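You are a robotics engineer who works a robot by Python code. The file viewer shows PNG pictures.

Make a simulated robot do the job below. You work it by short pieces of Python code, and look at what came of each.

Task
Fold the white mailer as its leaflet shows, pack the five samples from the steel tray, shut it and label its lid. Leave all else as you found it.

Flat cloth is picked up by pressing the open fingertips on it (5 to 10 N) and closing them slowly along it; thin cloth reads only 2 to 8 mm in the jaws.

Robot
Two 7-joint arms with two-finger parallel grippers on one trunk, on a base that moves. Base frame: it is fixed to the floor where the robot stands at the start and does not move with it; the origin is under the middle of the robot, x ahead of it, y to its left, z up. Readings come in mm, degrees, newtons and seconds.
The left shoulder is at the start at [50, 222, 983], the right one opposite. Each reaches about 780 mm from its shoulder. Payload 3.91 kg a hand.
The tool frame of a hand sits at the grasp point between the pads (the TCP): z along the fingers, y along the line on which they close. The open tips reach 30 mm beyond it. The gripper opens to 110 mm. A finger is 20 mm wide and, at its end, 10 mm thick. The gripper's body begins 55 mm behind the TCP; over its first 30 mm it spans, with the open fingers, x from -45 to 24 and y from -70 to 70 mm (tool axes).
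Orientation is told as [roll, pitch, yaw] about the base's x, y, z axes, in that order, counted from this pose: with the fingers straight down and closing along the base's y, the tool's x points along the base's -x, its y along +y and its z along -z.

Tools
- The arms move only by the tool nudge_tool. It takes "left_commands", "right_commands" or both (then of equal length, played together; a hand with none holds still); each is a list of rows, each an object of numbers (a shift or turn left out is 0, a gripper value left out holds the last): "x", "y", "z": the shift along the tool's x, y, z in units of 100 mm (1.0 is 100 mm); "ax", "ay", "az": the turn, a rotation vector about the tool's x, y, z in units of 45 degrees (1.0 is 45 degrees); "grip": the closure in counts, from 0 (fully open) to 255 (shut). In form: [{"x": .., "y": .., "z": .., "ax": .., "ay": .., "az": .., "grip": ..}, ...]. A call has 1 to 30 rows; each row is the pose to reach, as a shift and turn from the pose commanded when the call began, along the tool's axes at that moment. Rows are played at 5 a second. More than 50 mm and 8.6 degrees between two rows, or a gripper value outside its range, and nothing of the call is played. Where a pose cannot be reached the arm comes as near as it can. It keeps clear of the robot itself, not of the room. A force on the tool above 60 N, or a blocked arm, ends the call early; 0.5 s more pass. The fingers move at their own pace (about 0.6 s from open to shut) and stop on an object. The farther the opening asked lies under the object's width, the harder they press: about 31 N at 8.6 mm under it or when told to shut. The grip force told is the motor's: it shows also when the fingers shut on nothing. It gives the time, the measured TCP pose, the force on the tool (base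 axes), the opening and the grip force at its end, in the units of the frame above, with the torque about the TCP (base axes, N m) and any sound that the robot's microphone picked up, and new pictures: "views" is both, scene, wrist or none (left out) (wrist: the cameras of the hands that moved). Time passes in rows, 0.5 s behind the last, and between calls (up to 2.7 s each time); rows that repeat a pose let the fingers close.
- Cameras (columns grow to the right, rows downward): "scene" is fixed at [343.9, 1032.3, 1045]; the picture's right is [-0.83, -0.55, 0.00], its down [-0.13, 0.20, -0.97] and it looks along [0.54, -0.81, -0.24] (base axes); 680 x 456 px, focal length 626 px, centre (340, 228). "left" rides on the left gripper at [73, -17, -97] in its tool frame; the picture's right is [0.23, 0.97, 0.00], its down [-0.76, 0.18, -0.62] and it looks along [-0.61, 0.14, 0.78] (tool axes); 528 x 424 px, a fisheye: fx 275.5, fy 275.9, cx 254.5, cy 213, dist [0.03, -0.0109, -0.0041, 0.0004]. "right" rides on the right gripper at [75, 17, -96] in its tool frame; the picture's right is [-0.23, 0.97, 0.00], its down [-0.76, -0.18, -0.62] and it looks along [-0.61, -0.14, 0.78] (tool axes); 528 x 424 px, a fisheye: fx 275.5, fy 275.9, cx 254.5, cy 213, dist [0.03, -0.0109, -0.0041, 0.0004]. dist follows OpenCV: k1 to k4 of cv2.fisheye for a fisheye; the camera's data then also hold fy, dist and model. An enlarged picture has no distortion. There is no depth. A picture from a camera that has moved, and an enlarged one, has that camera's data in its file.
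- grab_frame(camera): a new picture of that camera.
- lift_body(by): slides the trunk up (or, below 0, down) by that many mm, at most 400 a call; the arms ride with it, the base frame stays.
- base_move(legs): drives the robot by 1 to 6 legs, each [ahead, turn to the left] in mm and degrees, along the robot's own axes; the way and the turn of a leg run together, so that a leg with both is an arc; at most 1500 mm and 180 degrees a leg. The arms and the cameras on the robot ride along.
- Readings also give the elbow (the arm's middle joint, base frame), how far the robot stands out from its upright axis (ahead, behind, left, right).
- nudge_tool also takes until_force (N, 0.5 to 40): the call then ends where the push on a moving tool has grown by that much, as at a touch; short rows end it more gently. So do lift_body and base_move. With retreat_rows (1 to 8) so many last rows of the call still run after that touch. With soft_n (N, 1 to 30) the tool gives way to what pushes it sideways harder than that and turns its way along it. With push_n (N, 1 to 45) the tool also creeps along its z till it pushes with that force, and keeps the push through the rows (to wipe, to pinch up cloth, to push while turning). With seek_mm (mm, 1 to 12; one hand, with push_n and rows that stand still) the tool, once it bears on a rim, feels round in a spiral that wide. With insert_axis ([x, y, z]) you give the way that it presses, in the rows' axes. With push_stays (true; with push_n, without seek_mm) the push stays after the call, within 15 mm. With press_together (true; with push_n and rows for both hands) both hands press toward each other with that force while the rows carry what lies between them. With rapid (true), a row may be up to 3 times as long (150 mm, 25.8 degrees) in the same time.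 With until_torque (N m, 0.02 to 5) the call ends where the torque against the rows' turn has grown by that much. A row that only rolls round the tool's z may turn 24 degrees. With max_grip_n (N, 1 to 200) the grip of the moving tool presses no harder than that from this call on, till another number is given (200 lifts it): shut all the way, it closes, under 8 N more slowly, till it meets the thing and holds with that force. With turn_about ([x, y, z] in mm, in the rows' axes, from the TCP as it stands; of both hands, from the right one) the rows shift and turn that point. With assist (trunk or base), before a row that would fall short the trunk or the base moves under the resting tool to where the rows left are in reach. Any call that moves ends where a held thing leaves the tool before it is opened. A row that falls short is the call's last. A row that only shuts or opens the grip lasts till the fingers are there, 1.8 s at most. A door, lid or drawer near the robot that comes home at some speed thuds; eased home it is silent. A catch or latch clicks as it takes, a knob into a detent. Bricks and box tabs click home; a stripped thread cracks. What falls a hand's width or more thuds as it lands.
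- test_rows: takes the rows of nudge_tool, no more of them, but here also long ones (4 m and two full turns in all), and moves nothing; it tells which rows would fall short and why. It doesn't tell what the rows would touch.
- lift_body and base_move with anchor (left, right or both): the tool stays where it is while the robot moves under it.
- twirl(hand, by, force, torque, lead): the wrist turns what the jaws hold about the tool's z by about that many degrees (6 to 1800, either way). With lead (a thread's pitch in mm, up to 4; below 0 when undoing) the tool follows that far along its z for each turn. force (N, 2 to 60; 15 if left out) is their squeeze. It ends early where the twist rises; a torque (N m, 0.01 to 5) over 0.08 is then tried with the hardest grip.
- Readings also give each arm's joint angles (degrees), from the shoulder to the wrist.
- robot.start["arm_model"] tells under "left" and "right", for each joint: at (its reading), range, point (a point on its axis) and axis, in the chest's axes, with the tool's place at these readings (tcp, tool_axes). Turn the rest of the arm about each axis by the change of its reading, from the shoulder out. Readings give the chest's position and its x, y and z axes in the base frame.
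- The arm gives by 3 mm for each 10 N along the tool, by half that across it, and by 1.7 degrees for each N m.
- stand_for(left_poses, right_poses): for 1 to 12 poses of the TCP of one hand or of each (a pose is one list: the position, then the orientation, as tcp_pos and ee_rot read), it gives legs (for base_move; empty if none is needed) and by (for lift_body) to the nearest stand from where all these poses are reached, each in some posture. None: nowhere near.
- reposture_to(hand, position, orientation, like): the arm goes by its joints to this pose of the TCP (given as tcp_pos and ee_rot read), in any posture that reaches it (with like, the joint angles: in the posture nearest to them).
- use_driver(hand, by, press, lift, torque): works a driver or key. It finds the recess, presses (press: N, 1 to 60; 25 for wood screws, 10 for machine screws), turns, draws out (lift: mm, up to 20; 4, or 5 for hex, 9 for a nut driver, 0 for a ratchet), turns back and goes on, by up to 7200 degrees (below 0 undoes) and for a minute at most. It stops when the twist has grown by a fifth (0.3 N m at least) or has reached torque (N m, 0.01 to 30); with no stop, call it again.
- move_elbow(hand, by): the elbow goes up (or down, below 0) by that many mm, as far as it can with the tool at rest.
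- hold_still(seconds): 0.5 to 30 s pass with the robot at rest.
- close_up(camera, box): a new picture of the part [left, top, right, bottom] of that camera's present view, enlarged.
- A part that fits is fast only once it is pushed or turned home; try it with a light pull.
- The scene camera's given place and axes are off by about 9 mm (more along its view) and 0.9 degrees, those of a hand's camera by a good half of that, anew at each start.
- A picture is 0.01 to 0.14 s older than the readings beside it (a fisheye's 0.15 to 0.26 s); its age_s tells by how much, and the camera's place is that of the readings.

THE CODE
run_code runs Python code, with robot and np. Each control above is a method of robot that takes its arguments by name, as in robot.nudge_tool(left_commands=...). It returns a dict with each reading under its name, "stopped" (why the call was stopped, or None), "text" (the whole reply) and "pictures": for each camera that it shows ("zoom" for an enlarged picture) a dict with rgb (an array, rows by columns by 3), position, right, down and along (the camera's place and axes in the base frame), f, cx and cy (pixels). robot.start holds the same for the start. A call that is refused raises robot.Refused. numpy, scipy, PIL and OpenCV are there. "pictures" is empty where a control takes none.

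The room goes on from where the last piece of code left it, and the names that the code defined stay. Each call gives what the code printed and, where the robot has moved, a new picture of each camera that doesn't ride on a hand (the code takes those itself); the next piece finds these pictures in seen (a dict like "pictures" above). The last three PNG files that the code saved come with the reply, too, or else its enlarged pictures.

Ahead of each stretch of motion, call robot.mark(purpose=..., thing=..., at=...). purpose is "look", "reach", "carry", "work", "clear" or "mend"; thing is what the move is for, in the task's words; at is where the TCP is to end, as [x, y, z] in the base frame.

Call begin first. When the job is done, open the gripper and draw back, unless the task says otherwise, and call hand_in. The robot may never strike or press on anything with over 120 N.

Request:
begin()

```text
The code runs in /workdir/runs/start0.
clock: 0.0
left_tcp_pos: [336.9, 335.8, 931.0]
left_ee_rot: [0.0, 0.0, -0.1]
left_contact_force: [0.7, 0.4, 0.0]
left_moment: [0.02, 0.0, 0.01]
left_gripper_width: 109.8
left_grip_force: 0.0
left_joint angles: [91.4, 75.4, -62.5, 117.5, 104.6, -115.2, 45.4]
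left_elbow: [141.9, 504.8, 996.5]
right_tcp_pos: [402.5, 20.6, 939.0]
right_ee_rot: [-0.1, -0.1, 0.0]
right_contact_force: [-1.1, 0.2, -0.2]
right_moment: [0.01, 0.02, 0.01]
right_gripper_width: 110.0
right_grip_force: 0.0
right_joint angles: [95.9, 7.1, -69.0, 86.8, -85.0, 111.9, -98.2]
right_elbow: [346.2, -239.3, 1023.6]
trunk travel left (down, up): [-225.0, 257.0]
robot x, y, heading: [1.8, -1.3, 0.2]
stands out: [448.0, 293.0, 572.0, 303.0]
chest position: [0.5, 0.2, 983.0]
chest axes: [[1.0, 0.0, 0.0], [0.0, 1.0, 0.0], [0.0, 0.0, 1.0]]
at 0 s; pictures: scene
```

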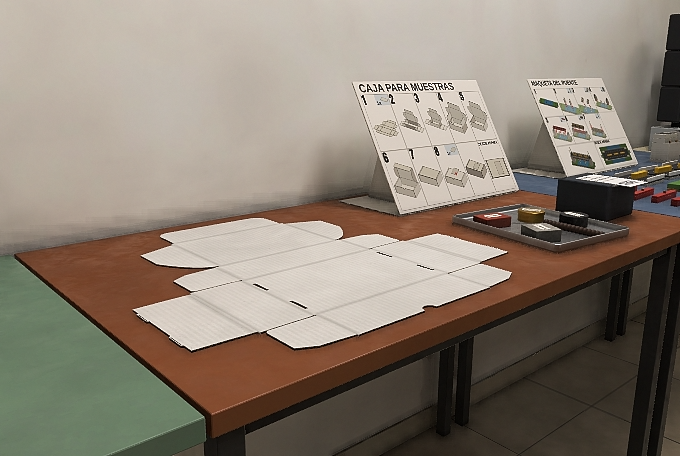

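```python
import numpy as np, json
from PIL import Image
print(robot.start.keys())
print(robot.start['text'])
def save(p,name):
    Image.fromarray(p['rgb']).save(name)
r=robot.close_up(camera='scene',box=[345,70,525,220]); print(r['text']); save(r['pictures']['zoom'],'leaf.png')
L=robot.grab_frame(camera='left'); R=robot.grab_frame(camera='right')
print(L['text']); 
save(L['pictures']['left'],'l.png'); save(R['pictures']['right'],'r.png')
print({k:v for k,v in L['pictures']['left'].items() if k!='rgb'})
print(robot.start['arm_model'])
```

```text
dict_keys(['stopped', 'text', 'clock', 'left_tcp_pos', 'left_ee_rot', 'left_contact_force', 'left_moment', 'left_gripper_width', 'left_grip_force', 'left_joint angles', 'left_elbow', 'right_tcp_pos', 'right_ee_rot', 'right_contact_force', 'right_moment', 'right_gripper_width', 'right_grip_force', 'right_joint angles', 'right_elbow', 'trunk travel left (down, up)', 'robot x, y, heading', 'stands out', 'chest position', 'chest axes', 'pictures', 'arm_model'])
clock: 0.0
left_tcp_pos: [336.9, 335.8, 931.0]
left_ee_rot: [0.0, 0.0, -0.1]
left_contact_force: [0.7, 0.4, 0.0]
left_moment: [0.02, 0.0, 0.01]
left_gripper_width: 109.8
left_grip_force: 0.0
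left_joint angles: [91.4, 75.4, -62.5, 117.5, 104.6, -115.2, 45.4]
left_elbow: [141.9, 504.8, 996.5]
right_tcp_pos: [402.5, 20.6, 939.0]
right_ee_rot: [-0.1, -0.1, 0.0]
right_contact_force: [-1.1, 0.2, -0.2]
right_moment: [0.01, 0.02, 0.01]
right_gripper_width: 110.0
right_grip_force: 0.0
right_joint angles: [95.9, 7.1, -69.0, 86.8, -85.0, 111.9, -98.2]
right_elbow: [346.2, -239.3, 1023.6]
trunk travel left (down, up): [-225.0, 257.0]
robot x, y, heading: [1.8, -1.3, 0.2]
stands out: [448.0, 293.0, 572.0, 303.0]
chest position: [0.5, 0.2, 983.0]
chest axes: [[1.0, 0.0, 0.0], [0.0, 1.0, 0.0], [0.0, 0.0, 1.0]]
3.04 times; it has an f, cx and cy of its own
taken
{'position': array([ 265.2,  317.9, 1027.7]), 'right': array([-2.277e-01,  9.737e-01,  8.000e-04]), 'down': array([0.7618, 0.1776, 0.623 ]), 'along': array([ 0.6065,  0.1425, -0.7822]), 'f': 275.5, 'cx': 254.5, 'cy': 213.0, 'fy': 275.9, 'dist': array([ 0.03  , -0.0109, -0.0041,  0.0004]), 'model': 'fisheye', 'age_s': 0.177}
{'left': {'at': [91.35, 75.38, -62.48, 117.47, 104.58, -115.17, 45.45], 'range': [[-66.0, 170.0], [-23.0, 147.0], [-147.0, 147.0], [2.0, 144.0], [-164.0, 164.0], [-115.0, 115.0], [-172.0, 172.0]], 'point': [[50.0, 157.8, 0.0], [50.0, 222.2, 0.0], [72.5, 308.6, 0.5], [142.0, 505.7, 11.4], [212.8, 461.4, 55.2], [337.2, 335.1, 138.4], [337.2, 335.1, 83.4]], 'axis': [[0.0, -1.0, 0.0], [-0.0236, 0.0, 0.9997], [-0.2523, -0.9676, -0.006], [0.468, -0.1166, -0.876], [-0.6351, 0.6449, -0.4252], [-0.7125, -0.7017, 0.0], [0.0001, -0.0001, 1.0]], 'slides': [False, False, False, False, False, False, False], 'tcp': [337.2, 335.1, -51.6], 'tool_axes': [[-1.0, -0.0002, 0.0001], [-0.0002, 1.0, 0.0001], [-0.0001, 0.0001, -1.0]]}, 'right': {'at': [95.87, 7.06, -69.0, 86.83, -85.0, 111.92, -98.17], 'range': [[-66.0,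 170.0], [-23.0, 147.0], [-147.0, 147.0], [2.0, 144.0], [-164.0, 164.0], [-115.0, 115.0], [-172.0, 172.0]], 'point': [[50.0, -157.8, 0.0], [50.0, -222.2, 0.0], [138.1, -233.2, 9.1], [345.3, -240.3, 37.6], [377.1, -159.1, 73.6], [403.0, 20.7, 146.7], [403.0, 20.7, 91.7]], 'axis': [[0.0, -1.0, 0.0], [0.1022, 0.0, -0.9948], [0.9872, -0.1229, 0.1015], [-0.1393, -0.3557, 0.9242], [0.1321, 0.9183, 0.3733], [-0.9898, 0.1424, 0.0], [0.0, 0.0, -1.0]], 'slides': [False, False, False, False, False, False, False], 'tcp': [403.0, 20.7, -43.3], 'tool_axes': [[-1.0, 0.0002, 0.0], [0.0002, 1.0, 0.0], [0.0, 0.0, -1.0]]}}
at 0 s; pictures: leaf.png, l.png, r.png
```

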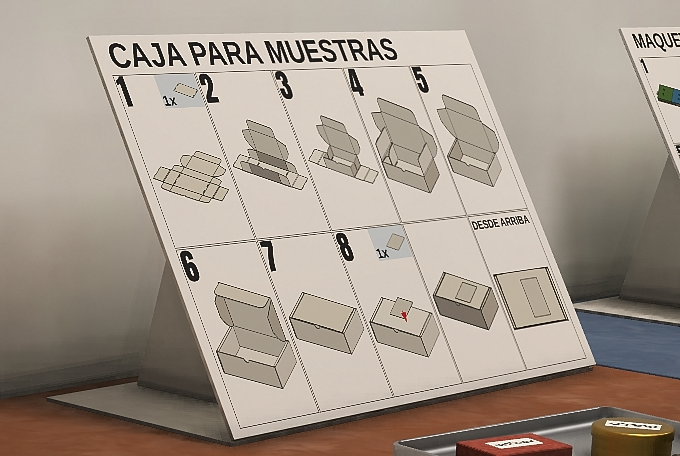

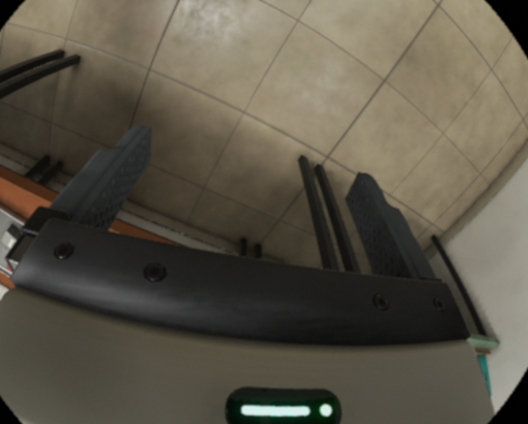

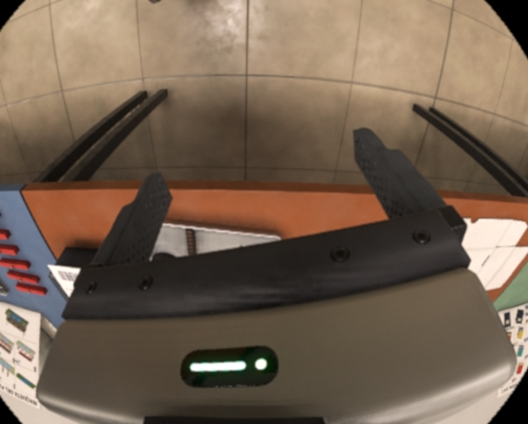

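```python
def cu(box,name,cam='scene',scale=1):
    r=robot.close_up(camera=cam,box=box); p=r['pictures']['zoom']
    im=Image.fromarray(p['rgb'])
    if scale!=1: im=im.resize((int(im.width*scale),int(im.height*scale)),Image.LANCZOS)
    im.save(name); return p
a=cu([355,85,445,145],'a.png',scale=1.7)
b=cu([425,85,515,145],'b.png',scale=1.7)
c=cu([370,140,465,205],'c.png',scale=1.7)
```

```text
at 0 s; pictures: a.png, b.png, c.png
```

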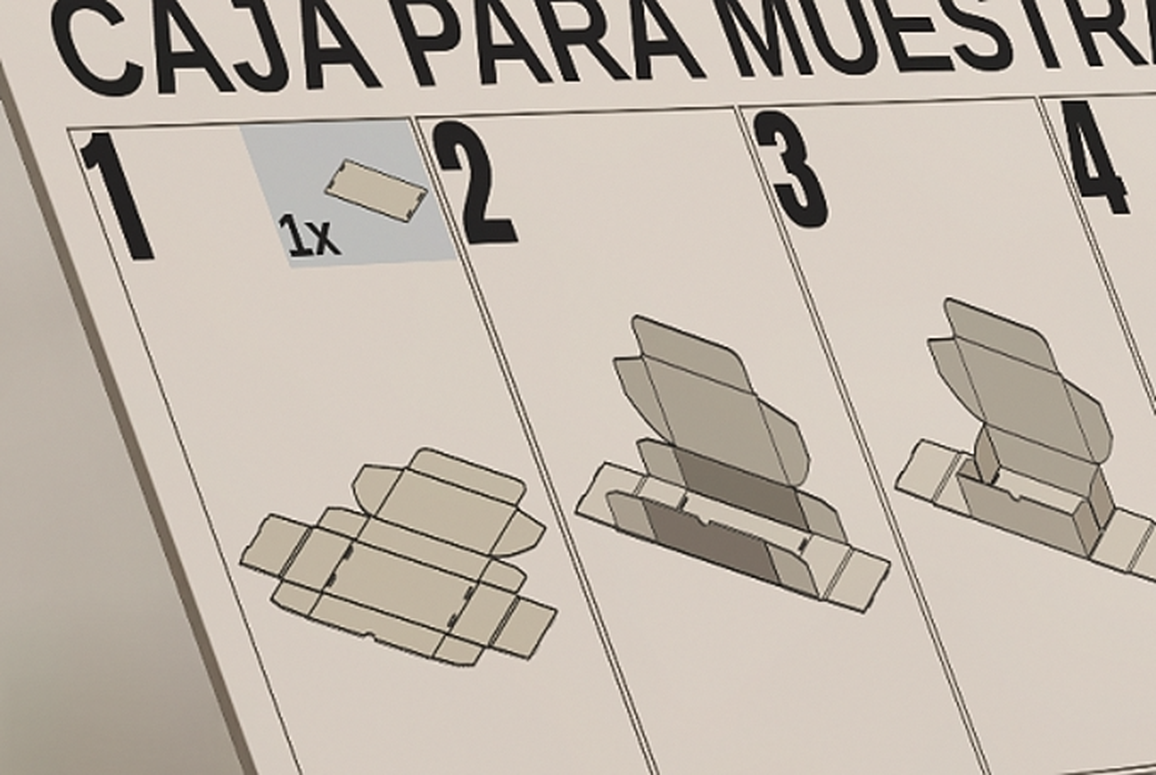

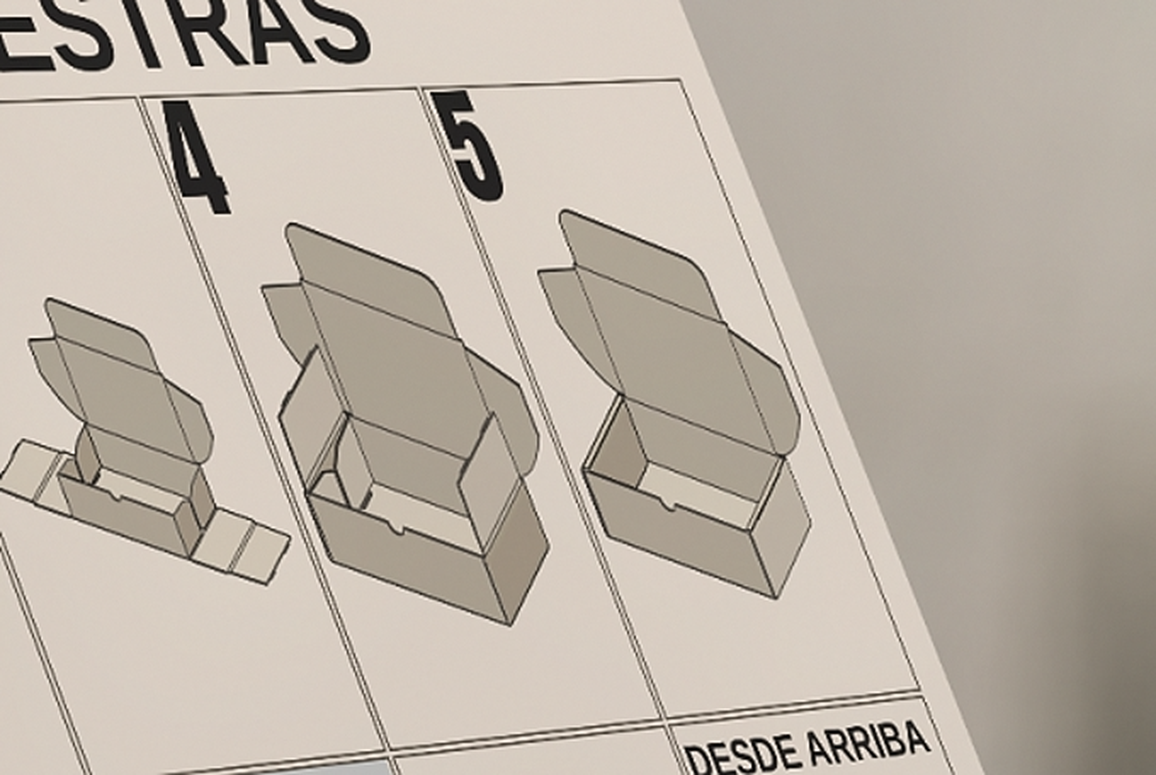

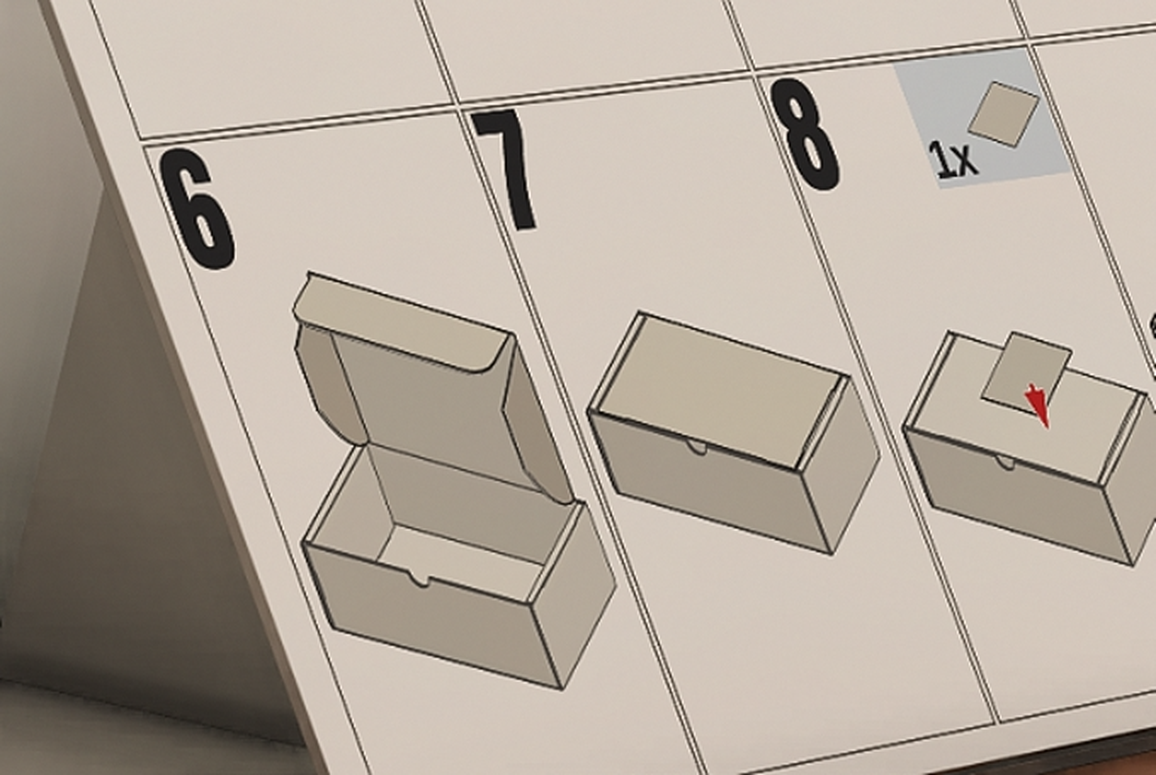

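```python
a=cu([435,135,525,195],'a.png',scale=1.7)
b=cu([445,160,645,260],'b.png',scale=1.7)
c=cu([120,190,525,360],'c.png',scale=2)
```

```text
at 0 s; pictures: a.png, b.png, c.png
```

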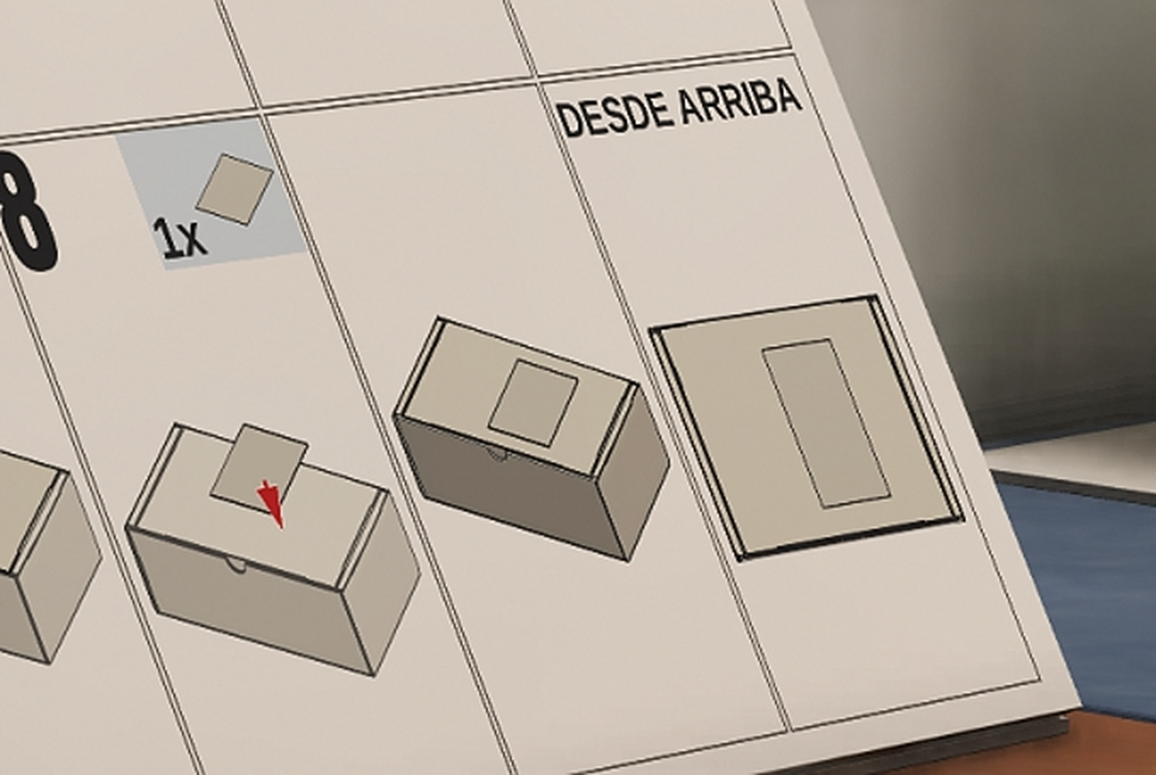

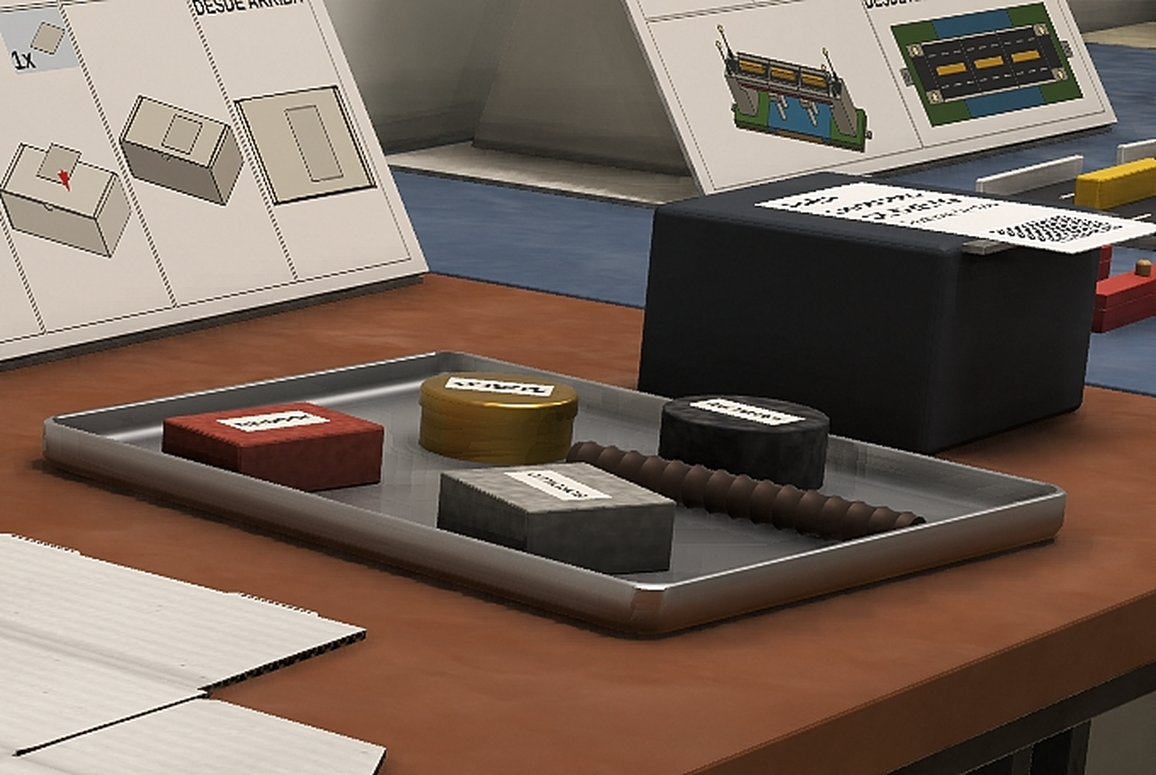

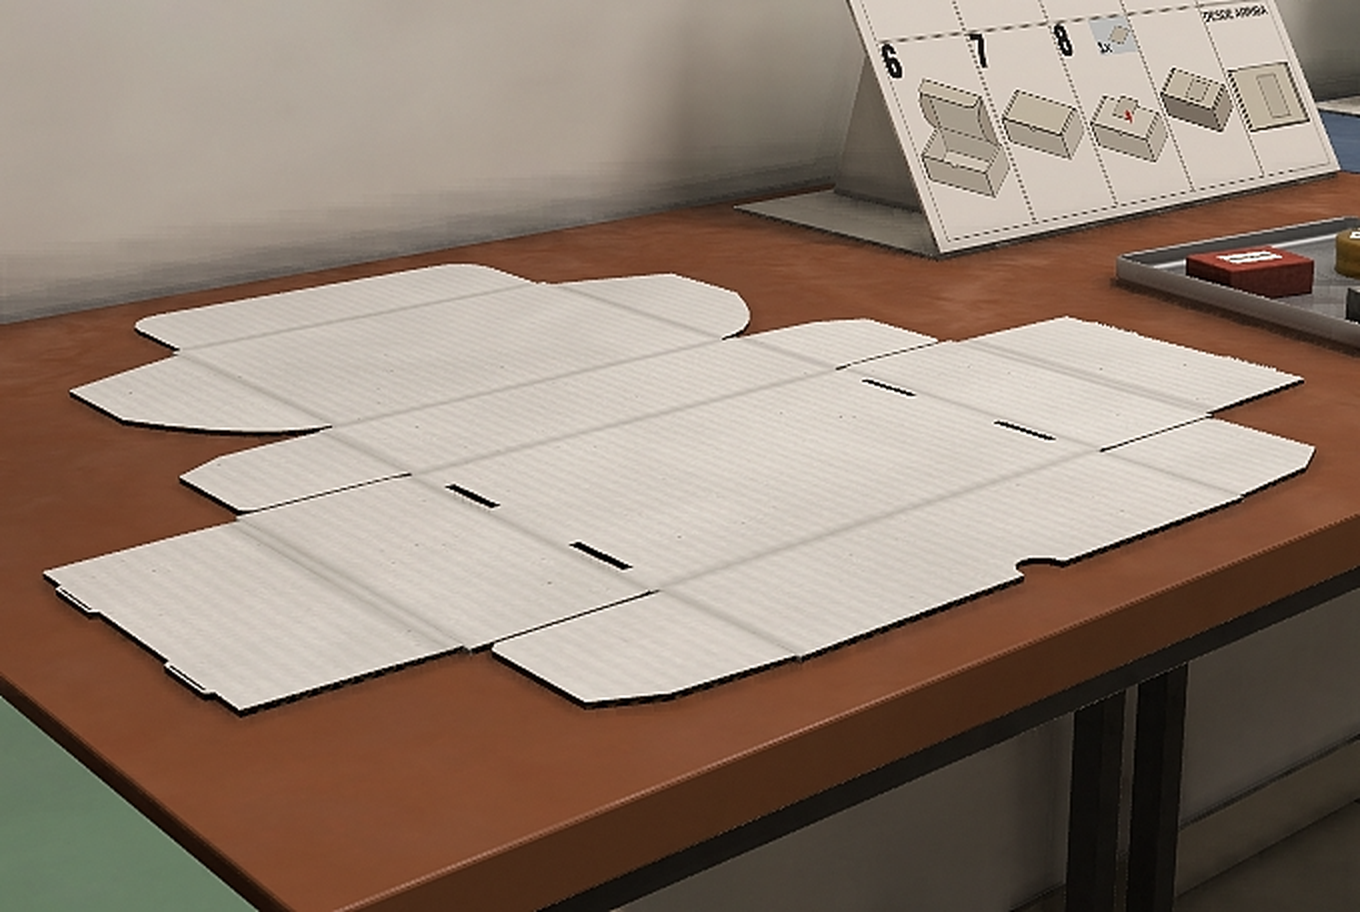

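```python
import cv2
from scipy.spatial.transform import Rotation as Rot
def ray(p,u,v):
    if p.get('model')=='fisheye':
        K=np.array([[p['f'],0,p['cx']],[0,p['fy'],p['cy']],[0,0,1.]])
        xd=(u-p['cx'])/p['f']; yd=(v-p['cy'])/p['fy']; td=np.hypot(xd,yd); k=p['dist']; t=td
        for _ in range(30):
            t=td/(1+k[0]*t**2+k[1]*t**4+k[2]*t**6+k[3]*t**8)
        s=np.sin(t)/max(td,1e-9); d=np.array([xd*s,yd*s,np.cos(t)])
    else:
        d=np.array([(u-p['cx'])/p['f'],(v-p['cy'])/p['f'],1.])
    D=d[0]*np.array(p['right'])+d[1]*np.array(p['down'])+d[2]*np.array(p['along'])
    return np.array(p['position'],float),D/np.linalg.norm(D)
def proj(p,P):
    P=np.atleast_2d(np.asarray(P,float)); Q=P-np.array(p['position'])
    x=Q@np.array(p['right']); y=Q@np.array(p['down']); z=Q@np.array(p['along'])
    if p.get('model')=='fisheye':
        r=np.hypot(x,y); t=np.arctan2(r,z); k=p['dist']
        td=t*(1+k[0]*t**2+k[1]*t**4+k[2]*t**6+k[3]*t**8)
        s=td/np.maximum(r,1e-9)
        return np.stack([p['cx']+p['f']*x*s,p['cy']+p['fy']*y*s],-1)
    return np.stack([p['cx']+p['f']*x/z,p['cy']+p['f']*y/z],-1)
def onz(p,u,v,z):
    o,d=ray(p,u,v); return o+d*(z-o[2])/d[2]
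def tri(obs):
    A=np.zeros((3,3));b=np.zeros(3); rs=[ray(*o) for o in obs]
    for o,d in rs:
        M=np.eye(3)-np.outer(d,d);A+=M;b+=M@o
    X=np.linalg.solve(A,b)
    return X,[float(np.linalg.norm(np.cross(X-o,d))) for o,d in rs]
S0=robot.grab_frame(camera='scene')['pictures']['scene']
R0=R['pictures']['right']; L0=L['pictures']['left']
print({k:v for k,v in S0.items() if k!='rgb'})
z1=cu([430,170,528,310],'a.png',cam='right',scale=1.5)
z2=cu([0,160,300,320],'b.png',cam='right',scale=2)
print({k:v for k,v in z1.items() if k!='rgb'}, z1['rgb'].shape, z2['rgb'].shape)
```

```text
{'position': array([ 343.9, 1032.3, 1045. ]), 'right': array([-0.8324, -0.5542,  0.    ]), 'down': array([-0.1344,  0.2018, -0.9702]), 'along': array([ 0.5377, -0.8075, -0.2425]), 'f': 626.4, 'cx': 340.0, 'cy': 228.0, 'age_s': 0.116}
{'position': array([ 328.1,   38.9, 1035.6]), 'right': array([2.286e-01, 9.735e-01, 7.000e-04]), 'down': array([ 0.7619, -0.1793,  0.6223]), 'along': array([ 0.606 , -0.1417, -0.7827]), 'f': 611.2, 'cx': -448.2, 'cy': 163.1, 'age_s': 0.16} (528, 528, 3) (528, 528, 3)
at 0 s; pictures: a.png, b.png
```

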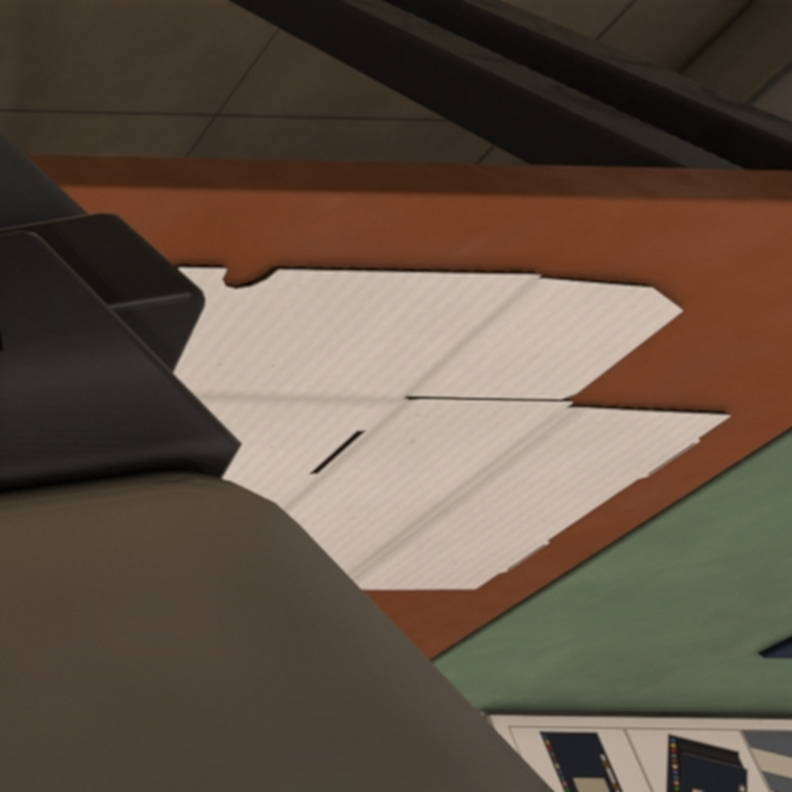

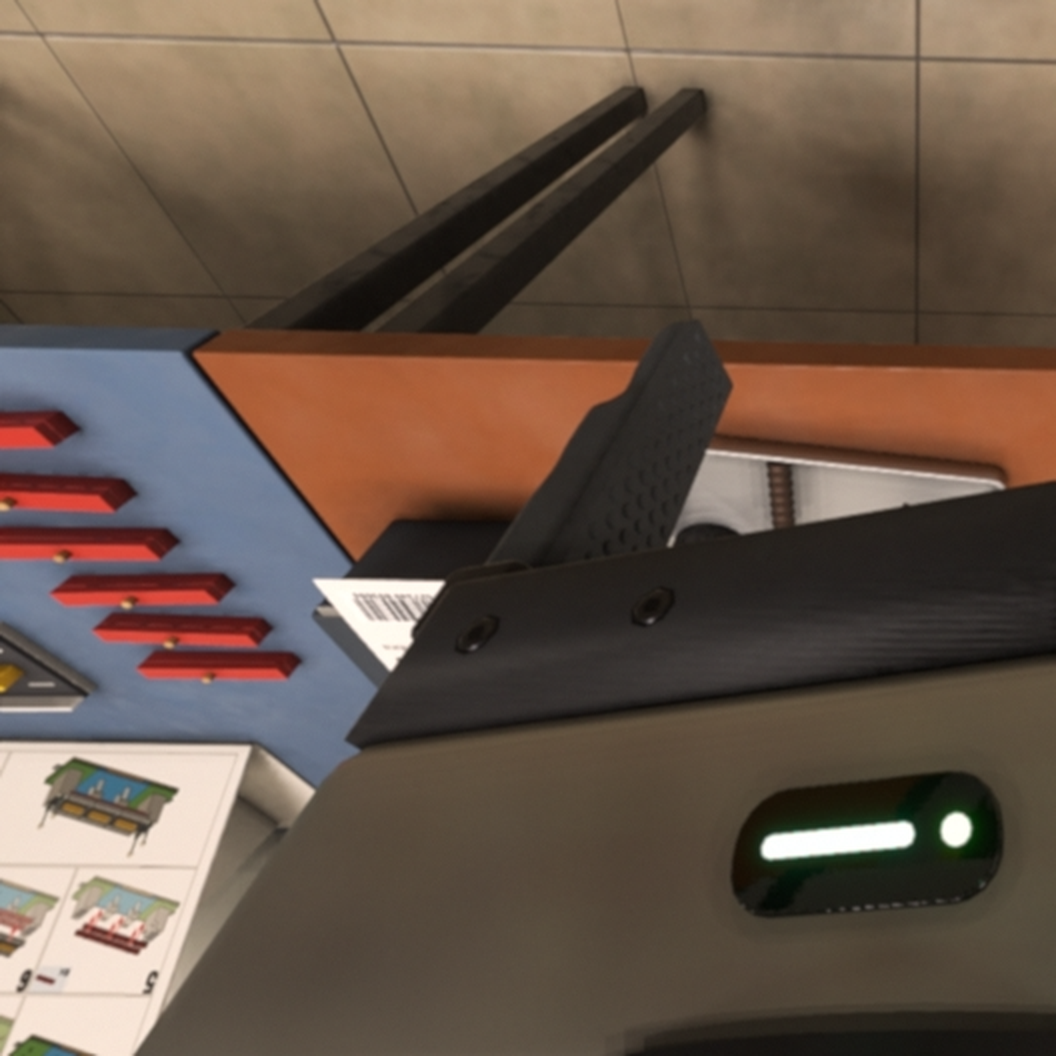

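```python
c=cu([120,190,525,360],'c.png',scale=2)
# pairs (scene c.png at 2x; z1 at 1.5x)
pairs=[((657,591),(407,397)),((241,710),(731,415)),((44,572),(476,589)),((585,703),(683,310)),((799,657),(540,275)),((628,567),(361,432)),((573,545),(314,473))]
for a,b in pairs:
    print(tri([(c,a[0]/2,a[1]/2),(z1,b[0]/1.5,b[1]/1.5)]))
```

```text
(array([759.882711  , 455.10624394, 751.642176  ]), [7.026297740660122, 7.026297740659998])
(array([809.08748884, 610.634736  , 752.36290527]), [7.393855976577324, 7.393855976577186])
(array([952.88311551, 571.6355296 , 753.79630454]), [7.949518289728711, 7.949518289728632])
(array([724.29445742, 543.51425285, 751.42282612]), [6.799478066805281, 6.799478066805522])
(array([687.83369559, 472.97912249, 750.70133734]), [6.53048275194777, 6.530482751947598])
(array([781.32980957, 444.05409824, 752.70585162]), [6.918936551196759, 6.91893655119667])
(array([813.05875715, 436.63332075, 752.08861097]), [7.164835177861319, 7.164835177861525])
at 0 s; pictures: c.png
```

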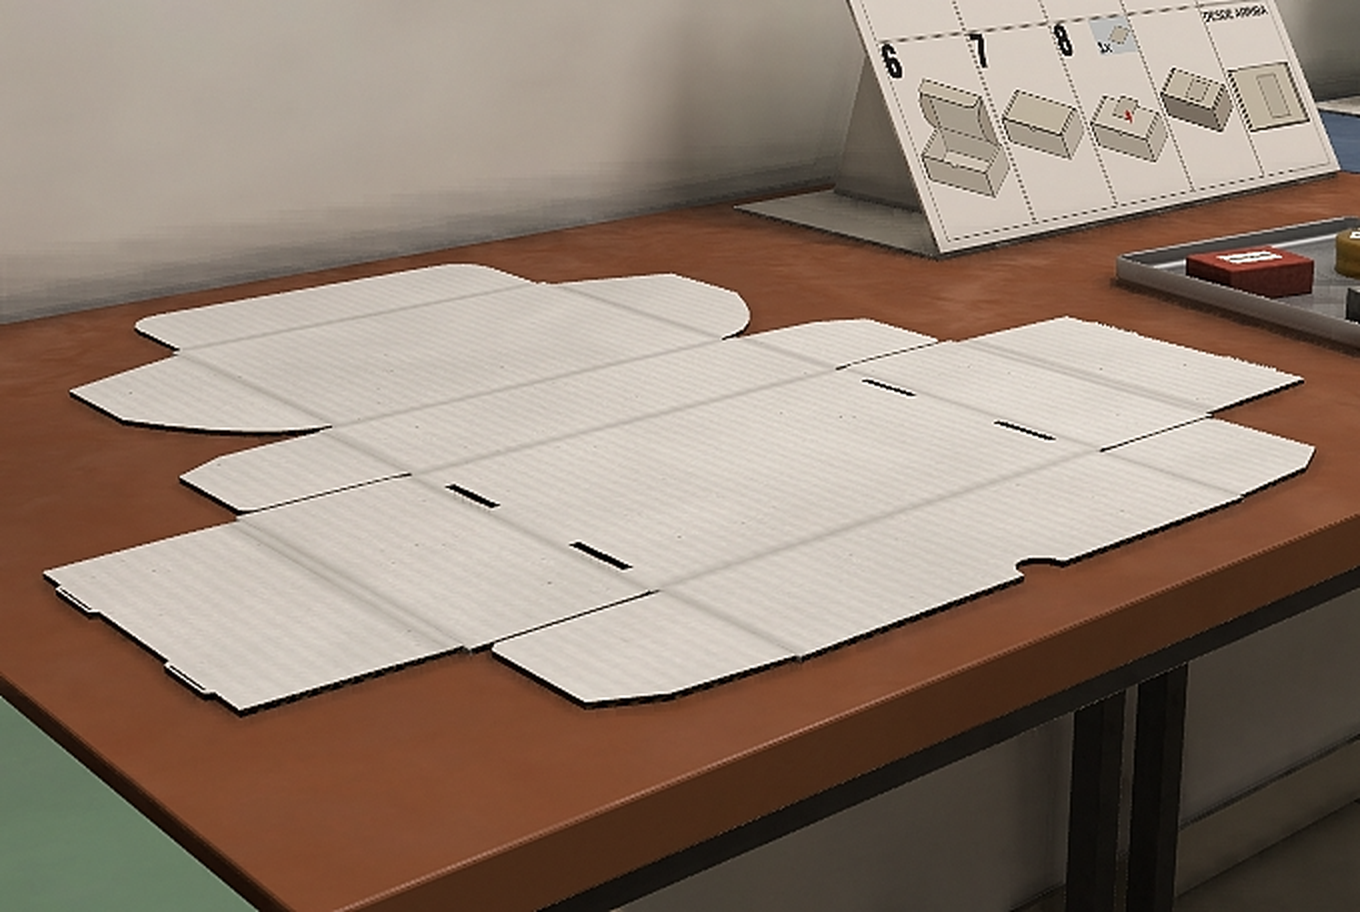

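```python
def topview(pics,z,org,ang,ur,vr,res=1.0,grid=50):
    # u: forward along ang, v: left. picture: up = +u, left=+v
    ca,sa=np.cos(np.radians(ang)),np.sin(np.radians(ang))
    us=np.arange(ur[1],ur[0],-res); vs=np.arange(vr[1],vr[0],-res)
    U,V=np.meshgrid(us,vs,indexing='ij')
    P=np.stack([org[0]+ca*U-sa*V,org[1]+sa*U+ca*V,np.full(U.shape,z)],-1).reshape(-1,3)
    out=np.zeros(U.shape+(3,),np.uint8)
    for p in pics:
        q=proj(p,P).reshape(U.shape+(2,)).astype(np.float32)
        h,w=p['rgb'].shape[:2]
        m=(q[...,0]>1)&(q[...,0]<w-2)&(q[...,1]>1)&(q[...,1]<h-2)&(((P-p['position'])@p['along']).reshape(U.shape)>0)
        im=cv2.remap(p['rgb'],q[...,0]-0.5,q[...,1]-0.5,cv2.INTER_CUBIC)
        out[m]=im[m]
    out=np.ascontiguousarray(out)
    if grid:
        ov=out.copy()
        for u in np.arange(np.ceil(ur[0]/grid)*grid,ur[1],grid):
            r=int(round((ur[1]-u)/res)); cv2.line(ov,(0,r),(out.shape[1],r),(0,120,255),1); cv2.putText(out,str(int(u)),(2,r-2),0,0.45,(0,255,255),1);cv2.putText(ov,str(int(u)),(2,r-2),0,0.45,(0,255,255),1)
        for v in np.arange(np.ceil(vr[0]/grid)*grid,vr[1],grid):
            cc=int(round((vr[1]-v)/res)); cv2.line(ov,(cc,0),(cc,out.shape[0]),(0,120,255),1); cv2.putText(out,str(int(v)),(cc+2,12),0,0.45,(0,255,255),1);cv2.putText(ov,str(int(v)),(cc+2,12),0,0.45,(0,255,255),1)
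        out=cv2.addWeighted(ov,0.35,out,0.65,0)
    return out
def tiles(x0,y0,x1,y1,w=150,cam='scene'):
    h=w*456/680; ps=[]
    for x in np.arange(x0,x1,w-6):
        for y in np.arange(y0,y1,h-6):
            xx=min(x,680-w); yy=min(y,456-h)
            ps.append(robot.close_up(camera=cam,box=[int(xx),int(yy),int(xx+w),int(yy+h)])['pictures']['zoom'])
    return ps
T0=tiles(110,170,680,360)
tv=topview([S0]+T0,752,(0,0),-14,(480,1180),(-350,850),res=0.8)
Image.fromarray(tv).save('a.png')
```

```text
at 0 s; pictures: a.png
```

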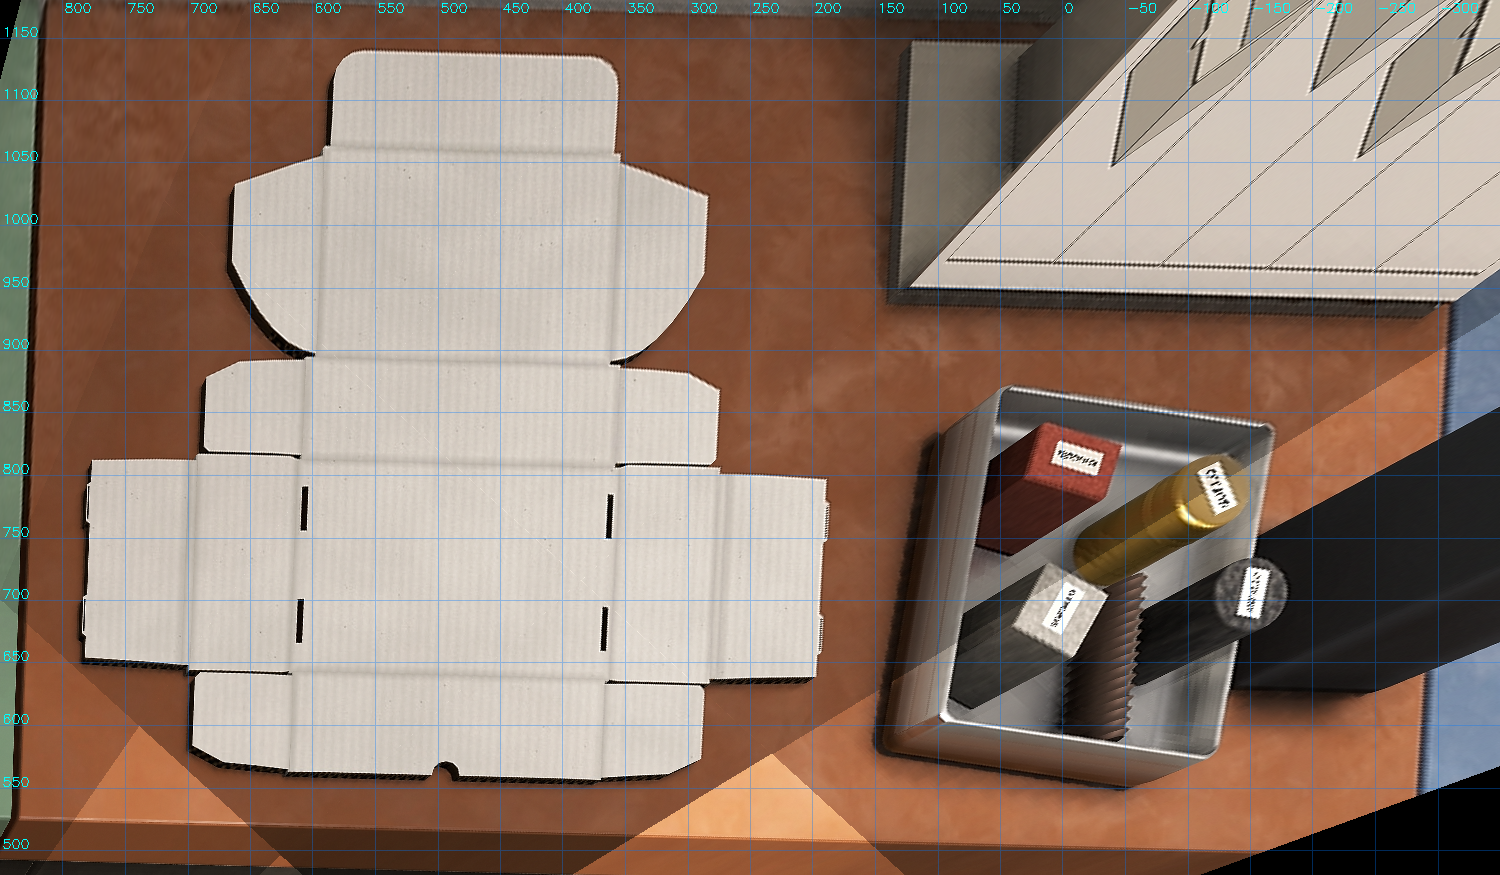

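```python
a=cu([125,290,235,360],'a.png',scale=1.7)
b=cu([250,300,360,360],'b.png',scale=1.7)
c2=cu([130,220,240,295],'c.png',scale=1.7)
```

```text
at 0 s; pictures: a.png, b.png, c.png
```

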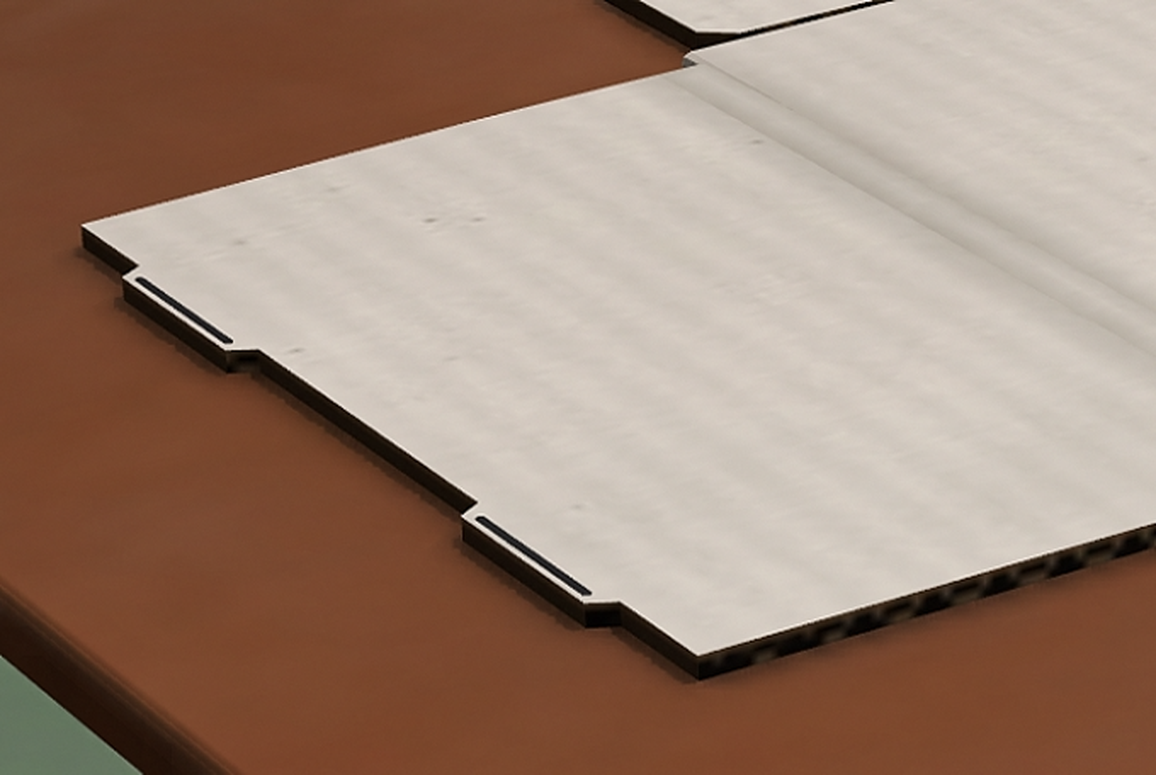

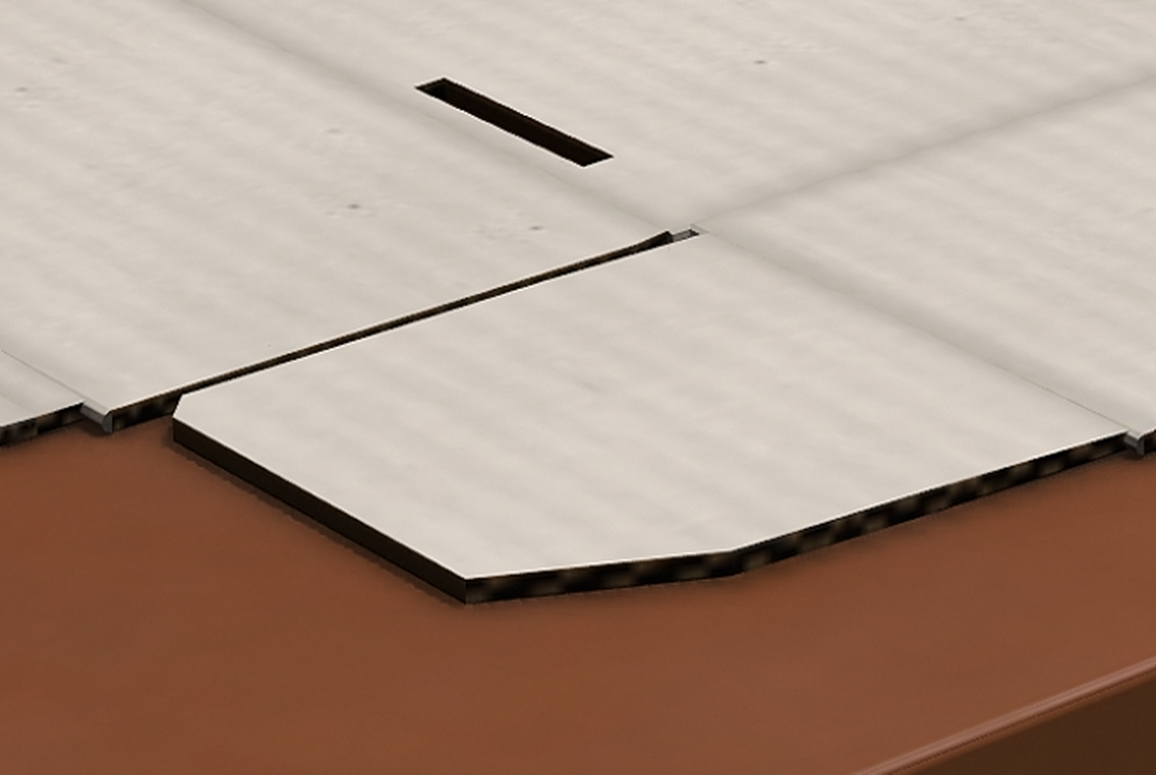

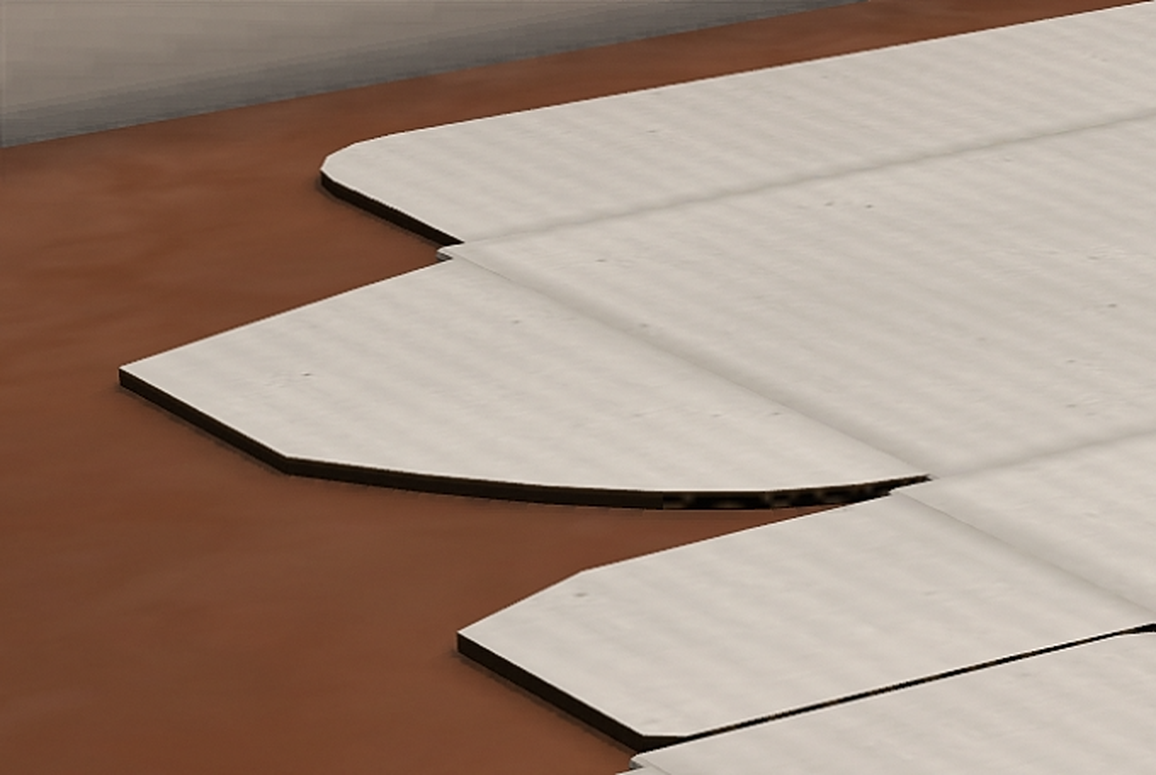

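```python
fa=cu([40,115,170,245],'a.png',cam='left',scale=1.7)
fb=cu([325,160,455,290],'b.png',cam='left',scale=1.7)
print(robot.test_rows(left_commands=[{'x':0,'y':0,'z':0.5}])['text'])
import inspect
print([m for m in dir(robot) if not m.startswith('_')])
```

```text
every row is in reach
['Refused', 'start']
at 0 s; pictures: scene, a.png, b.png
```

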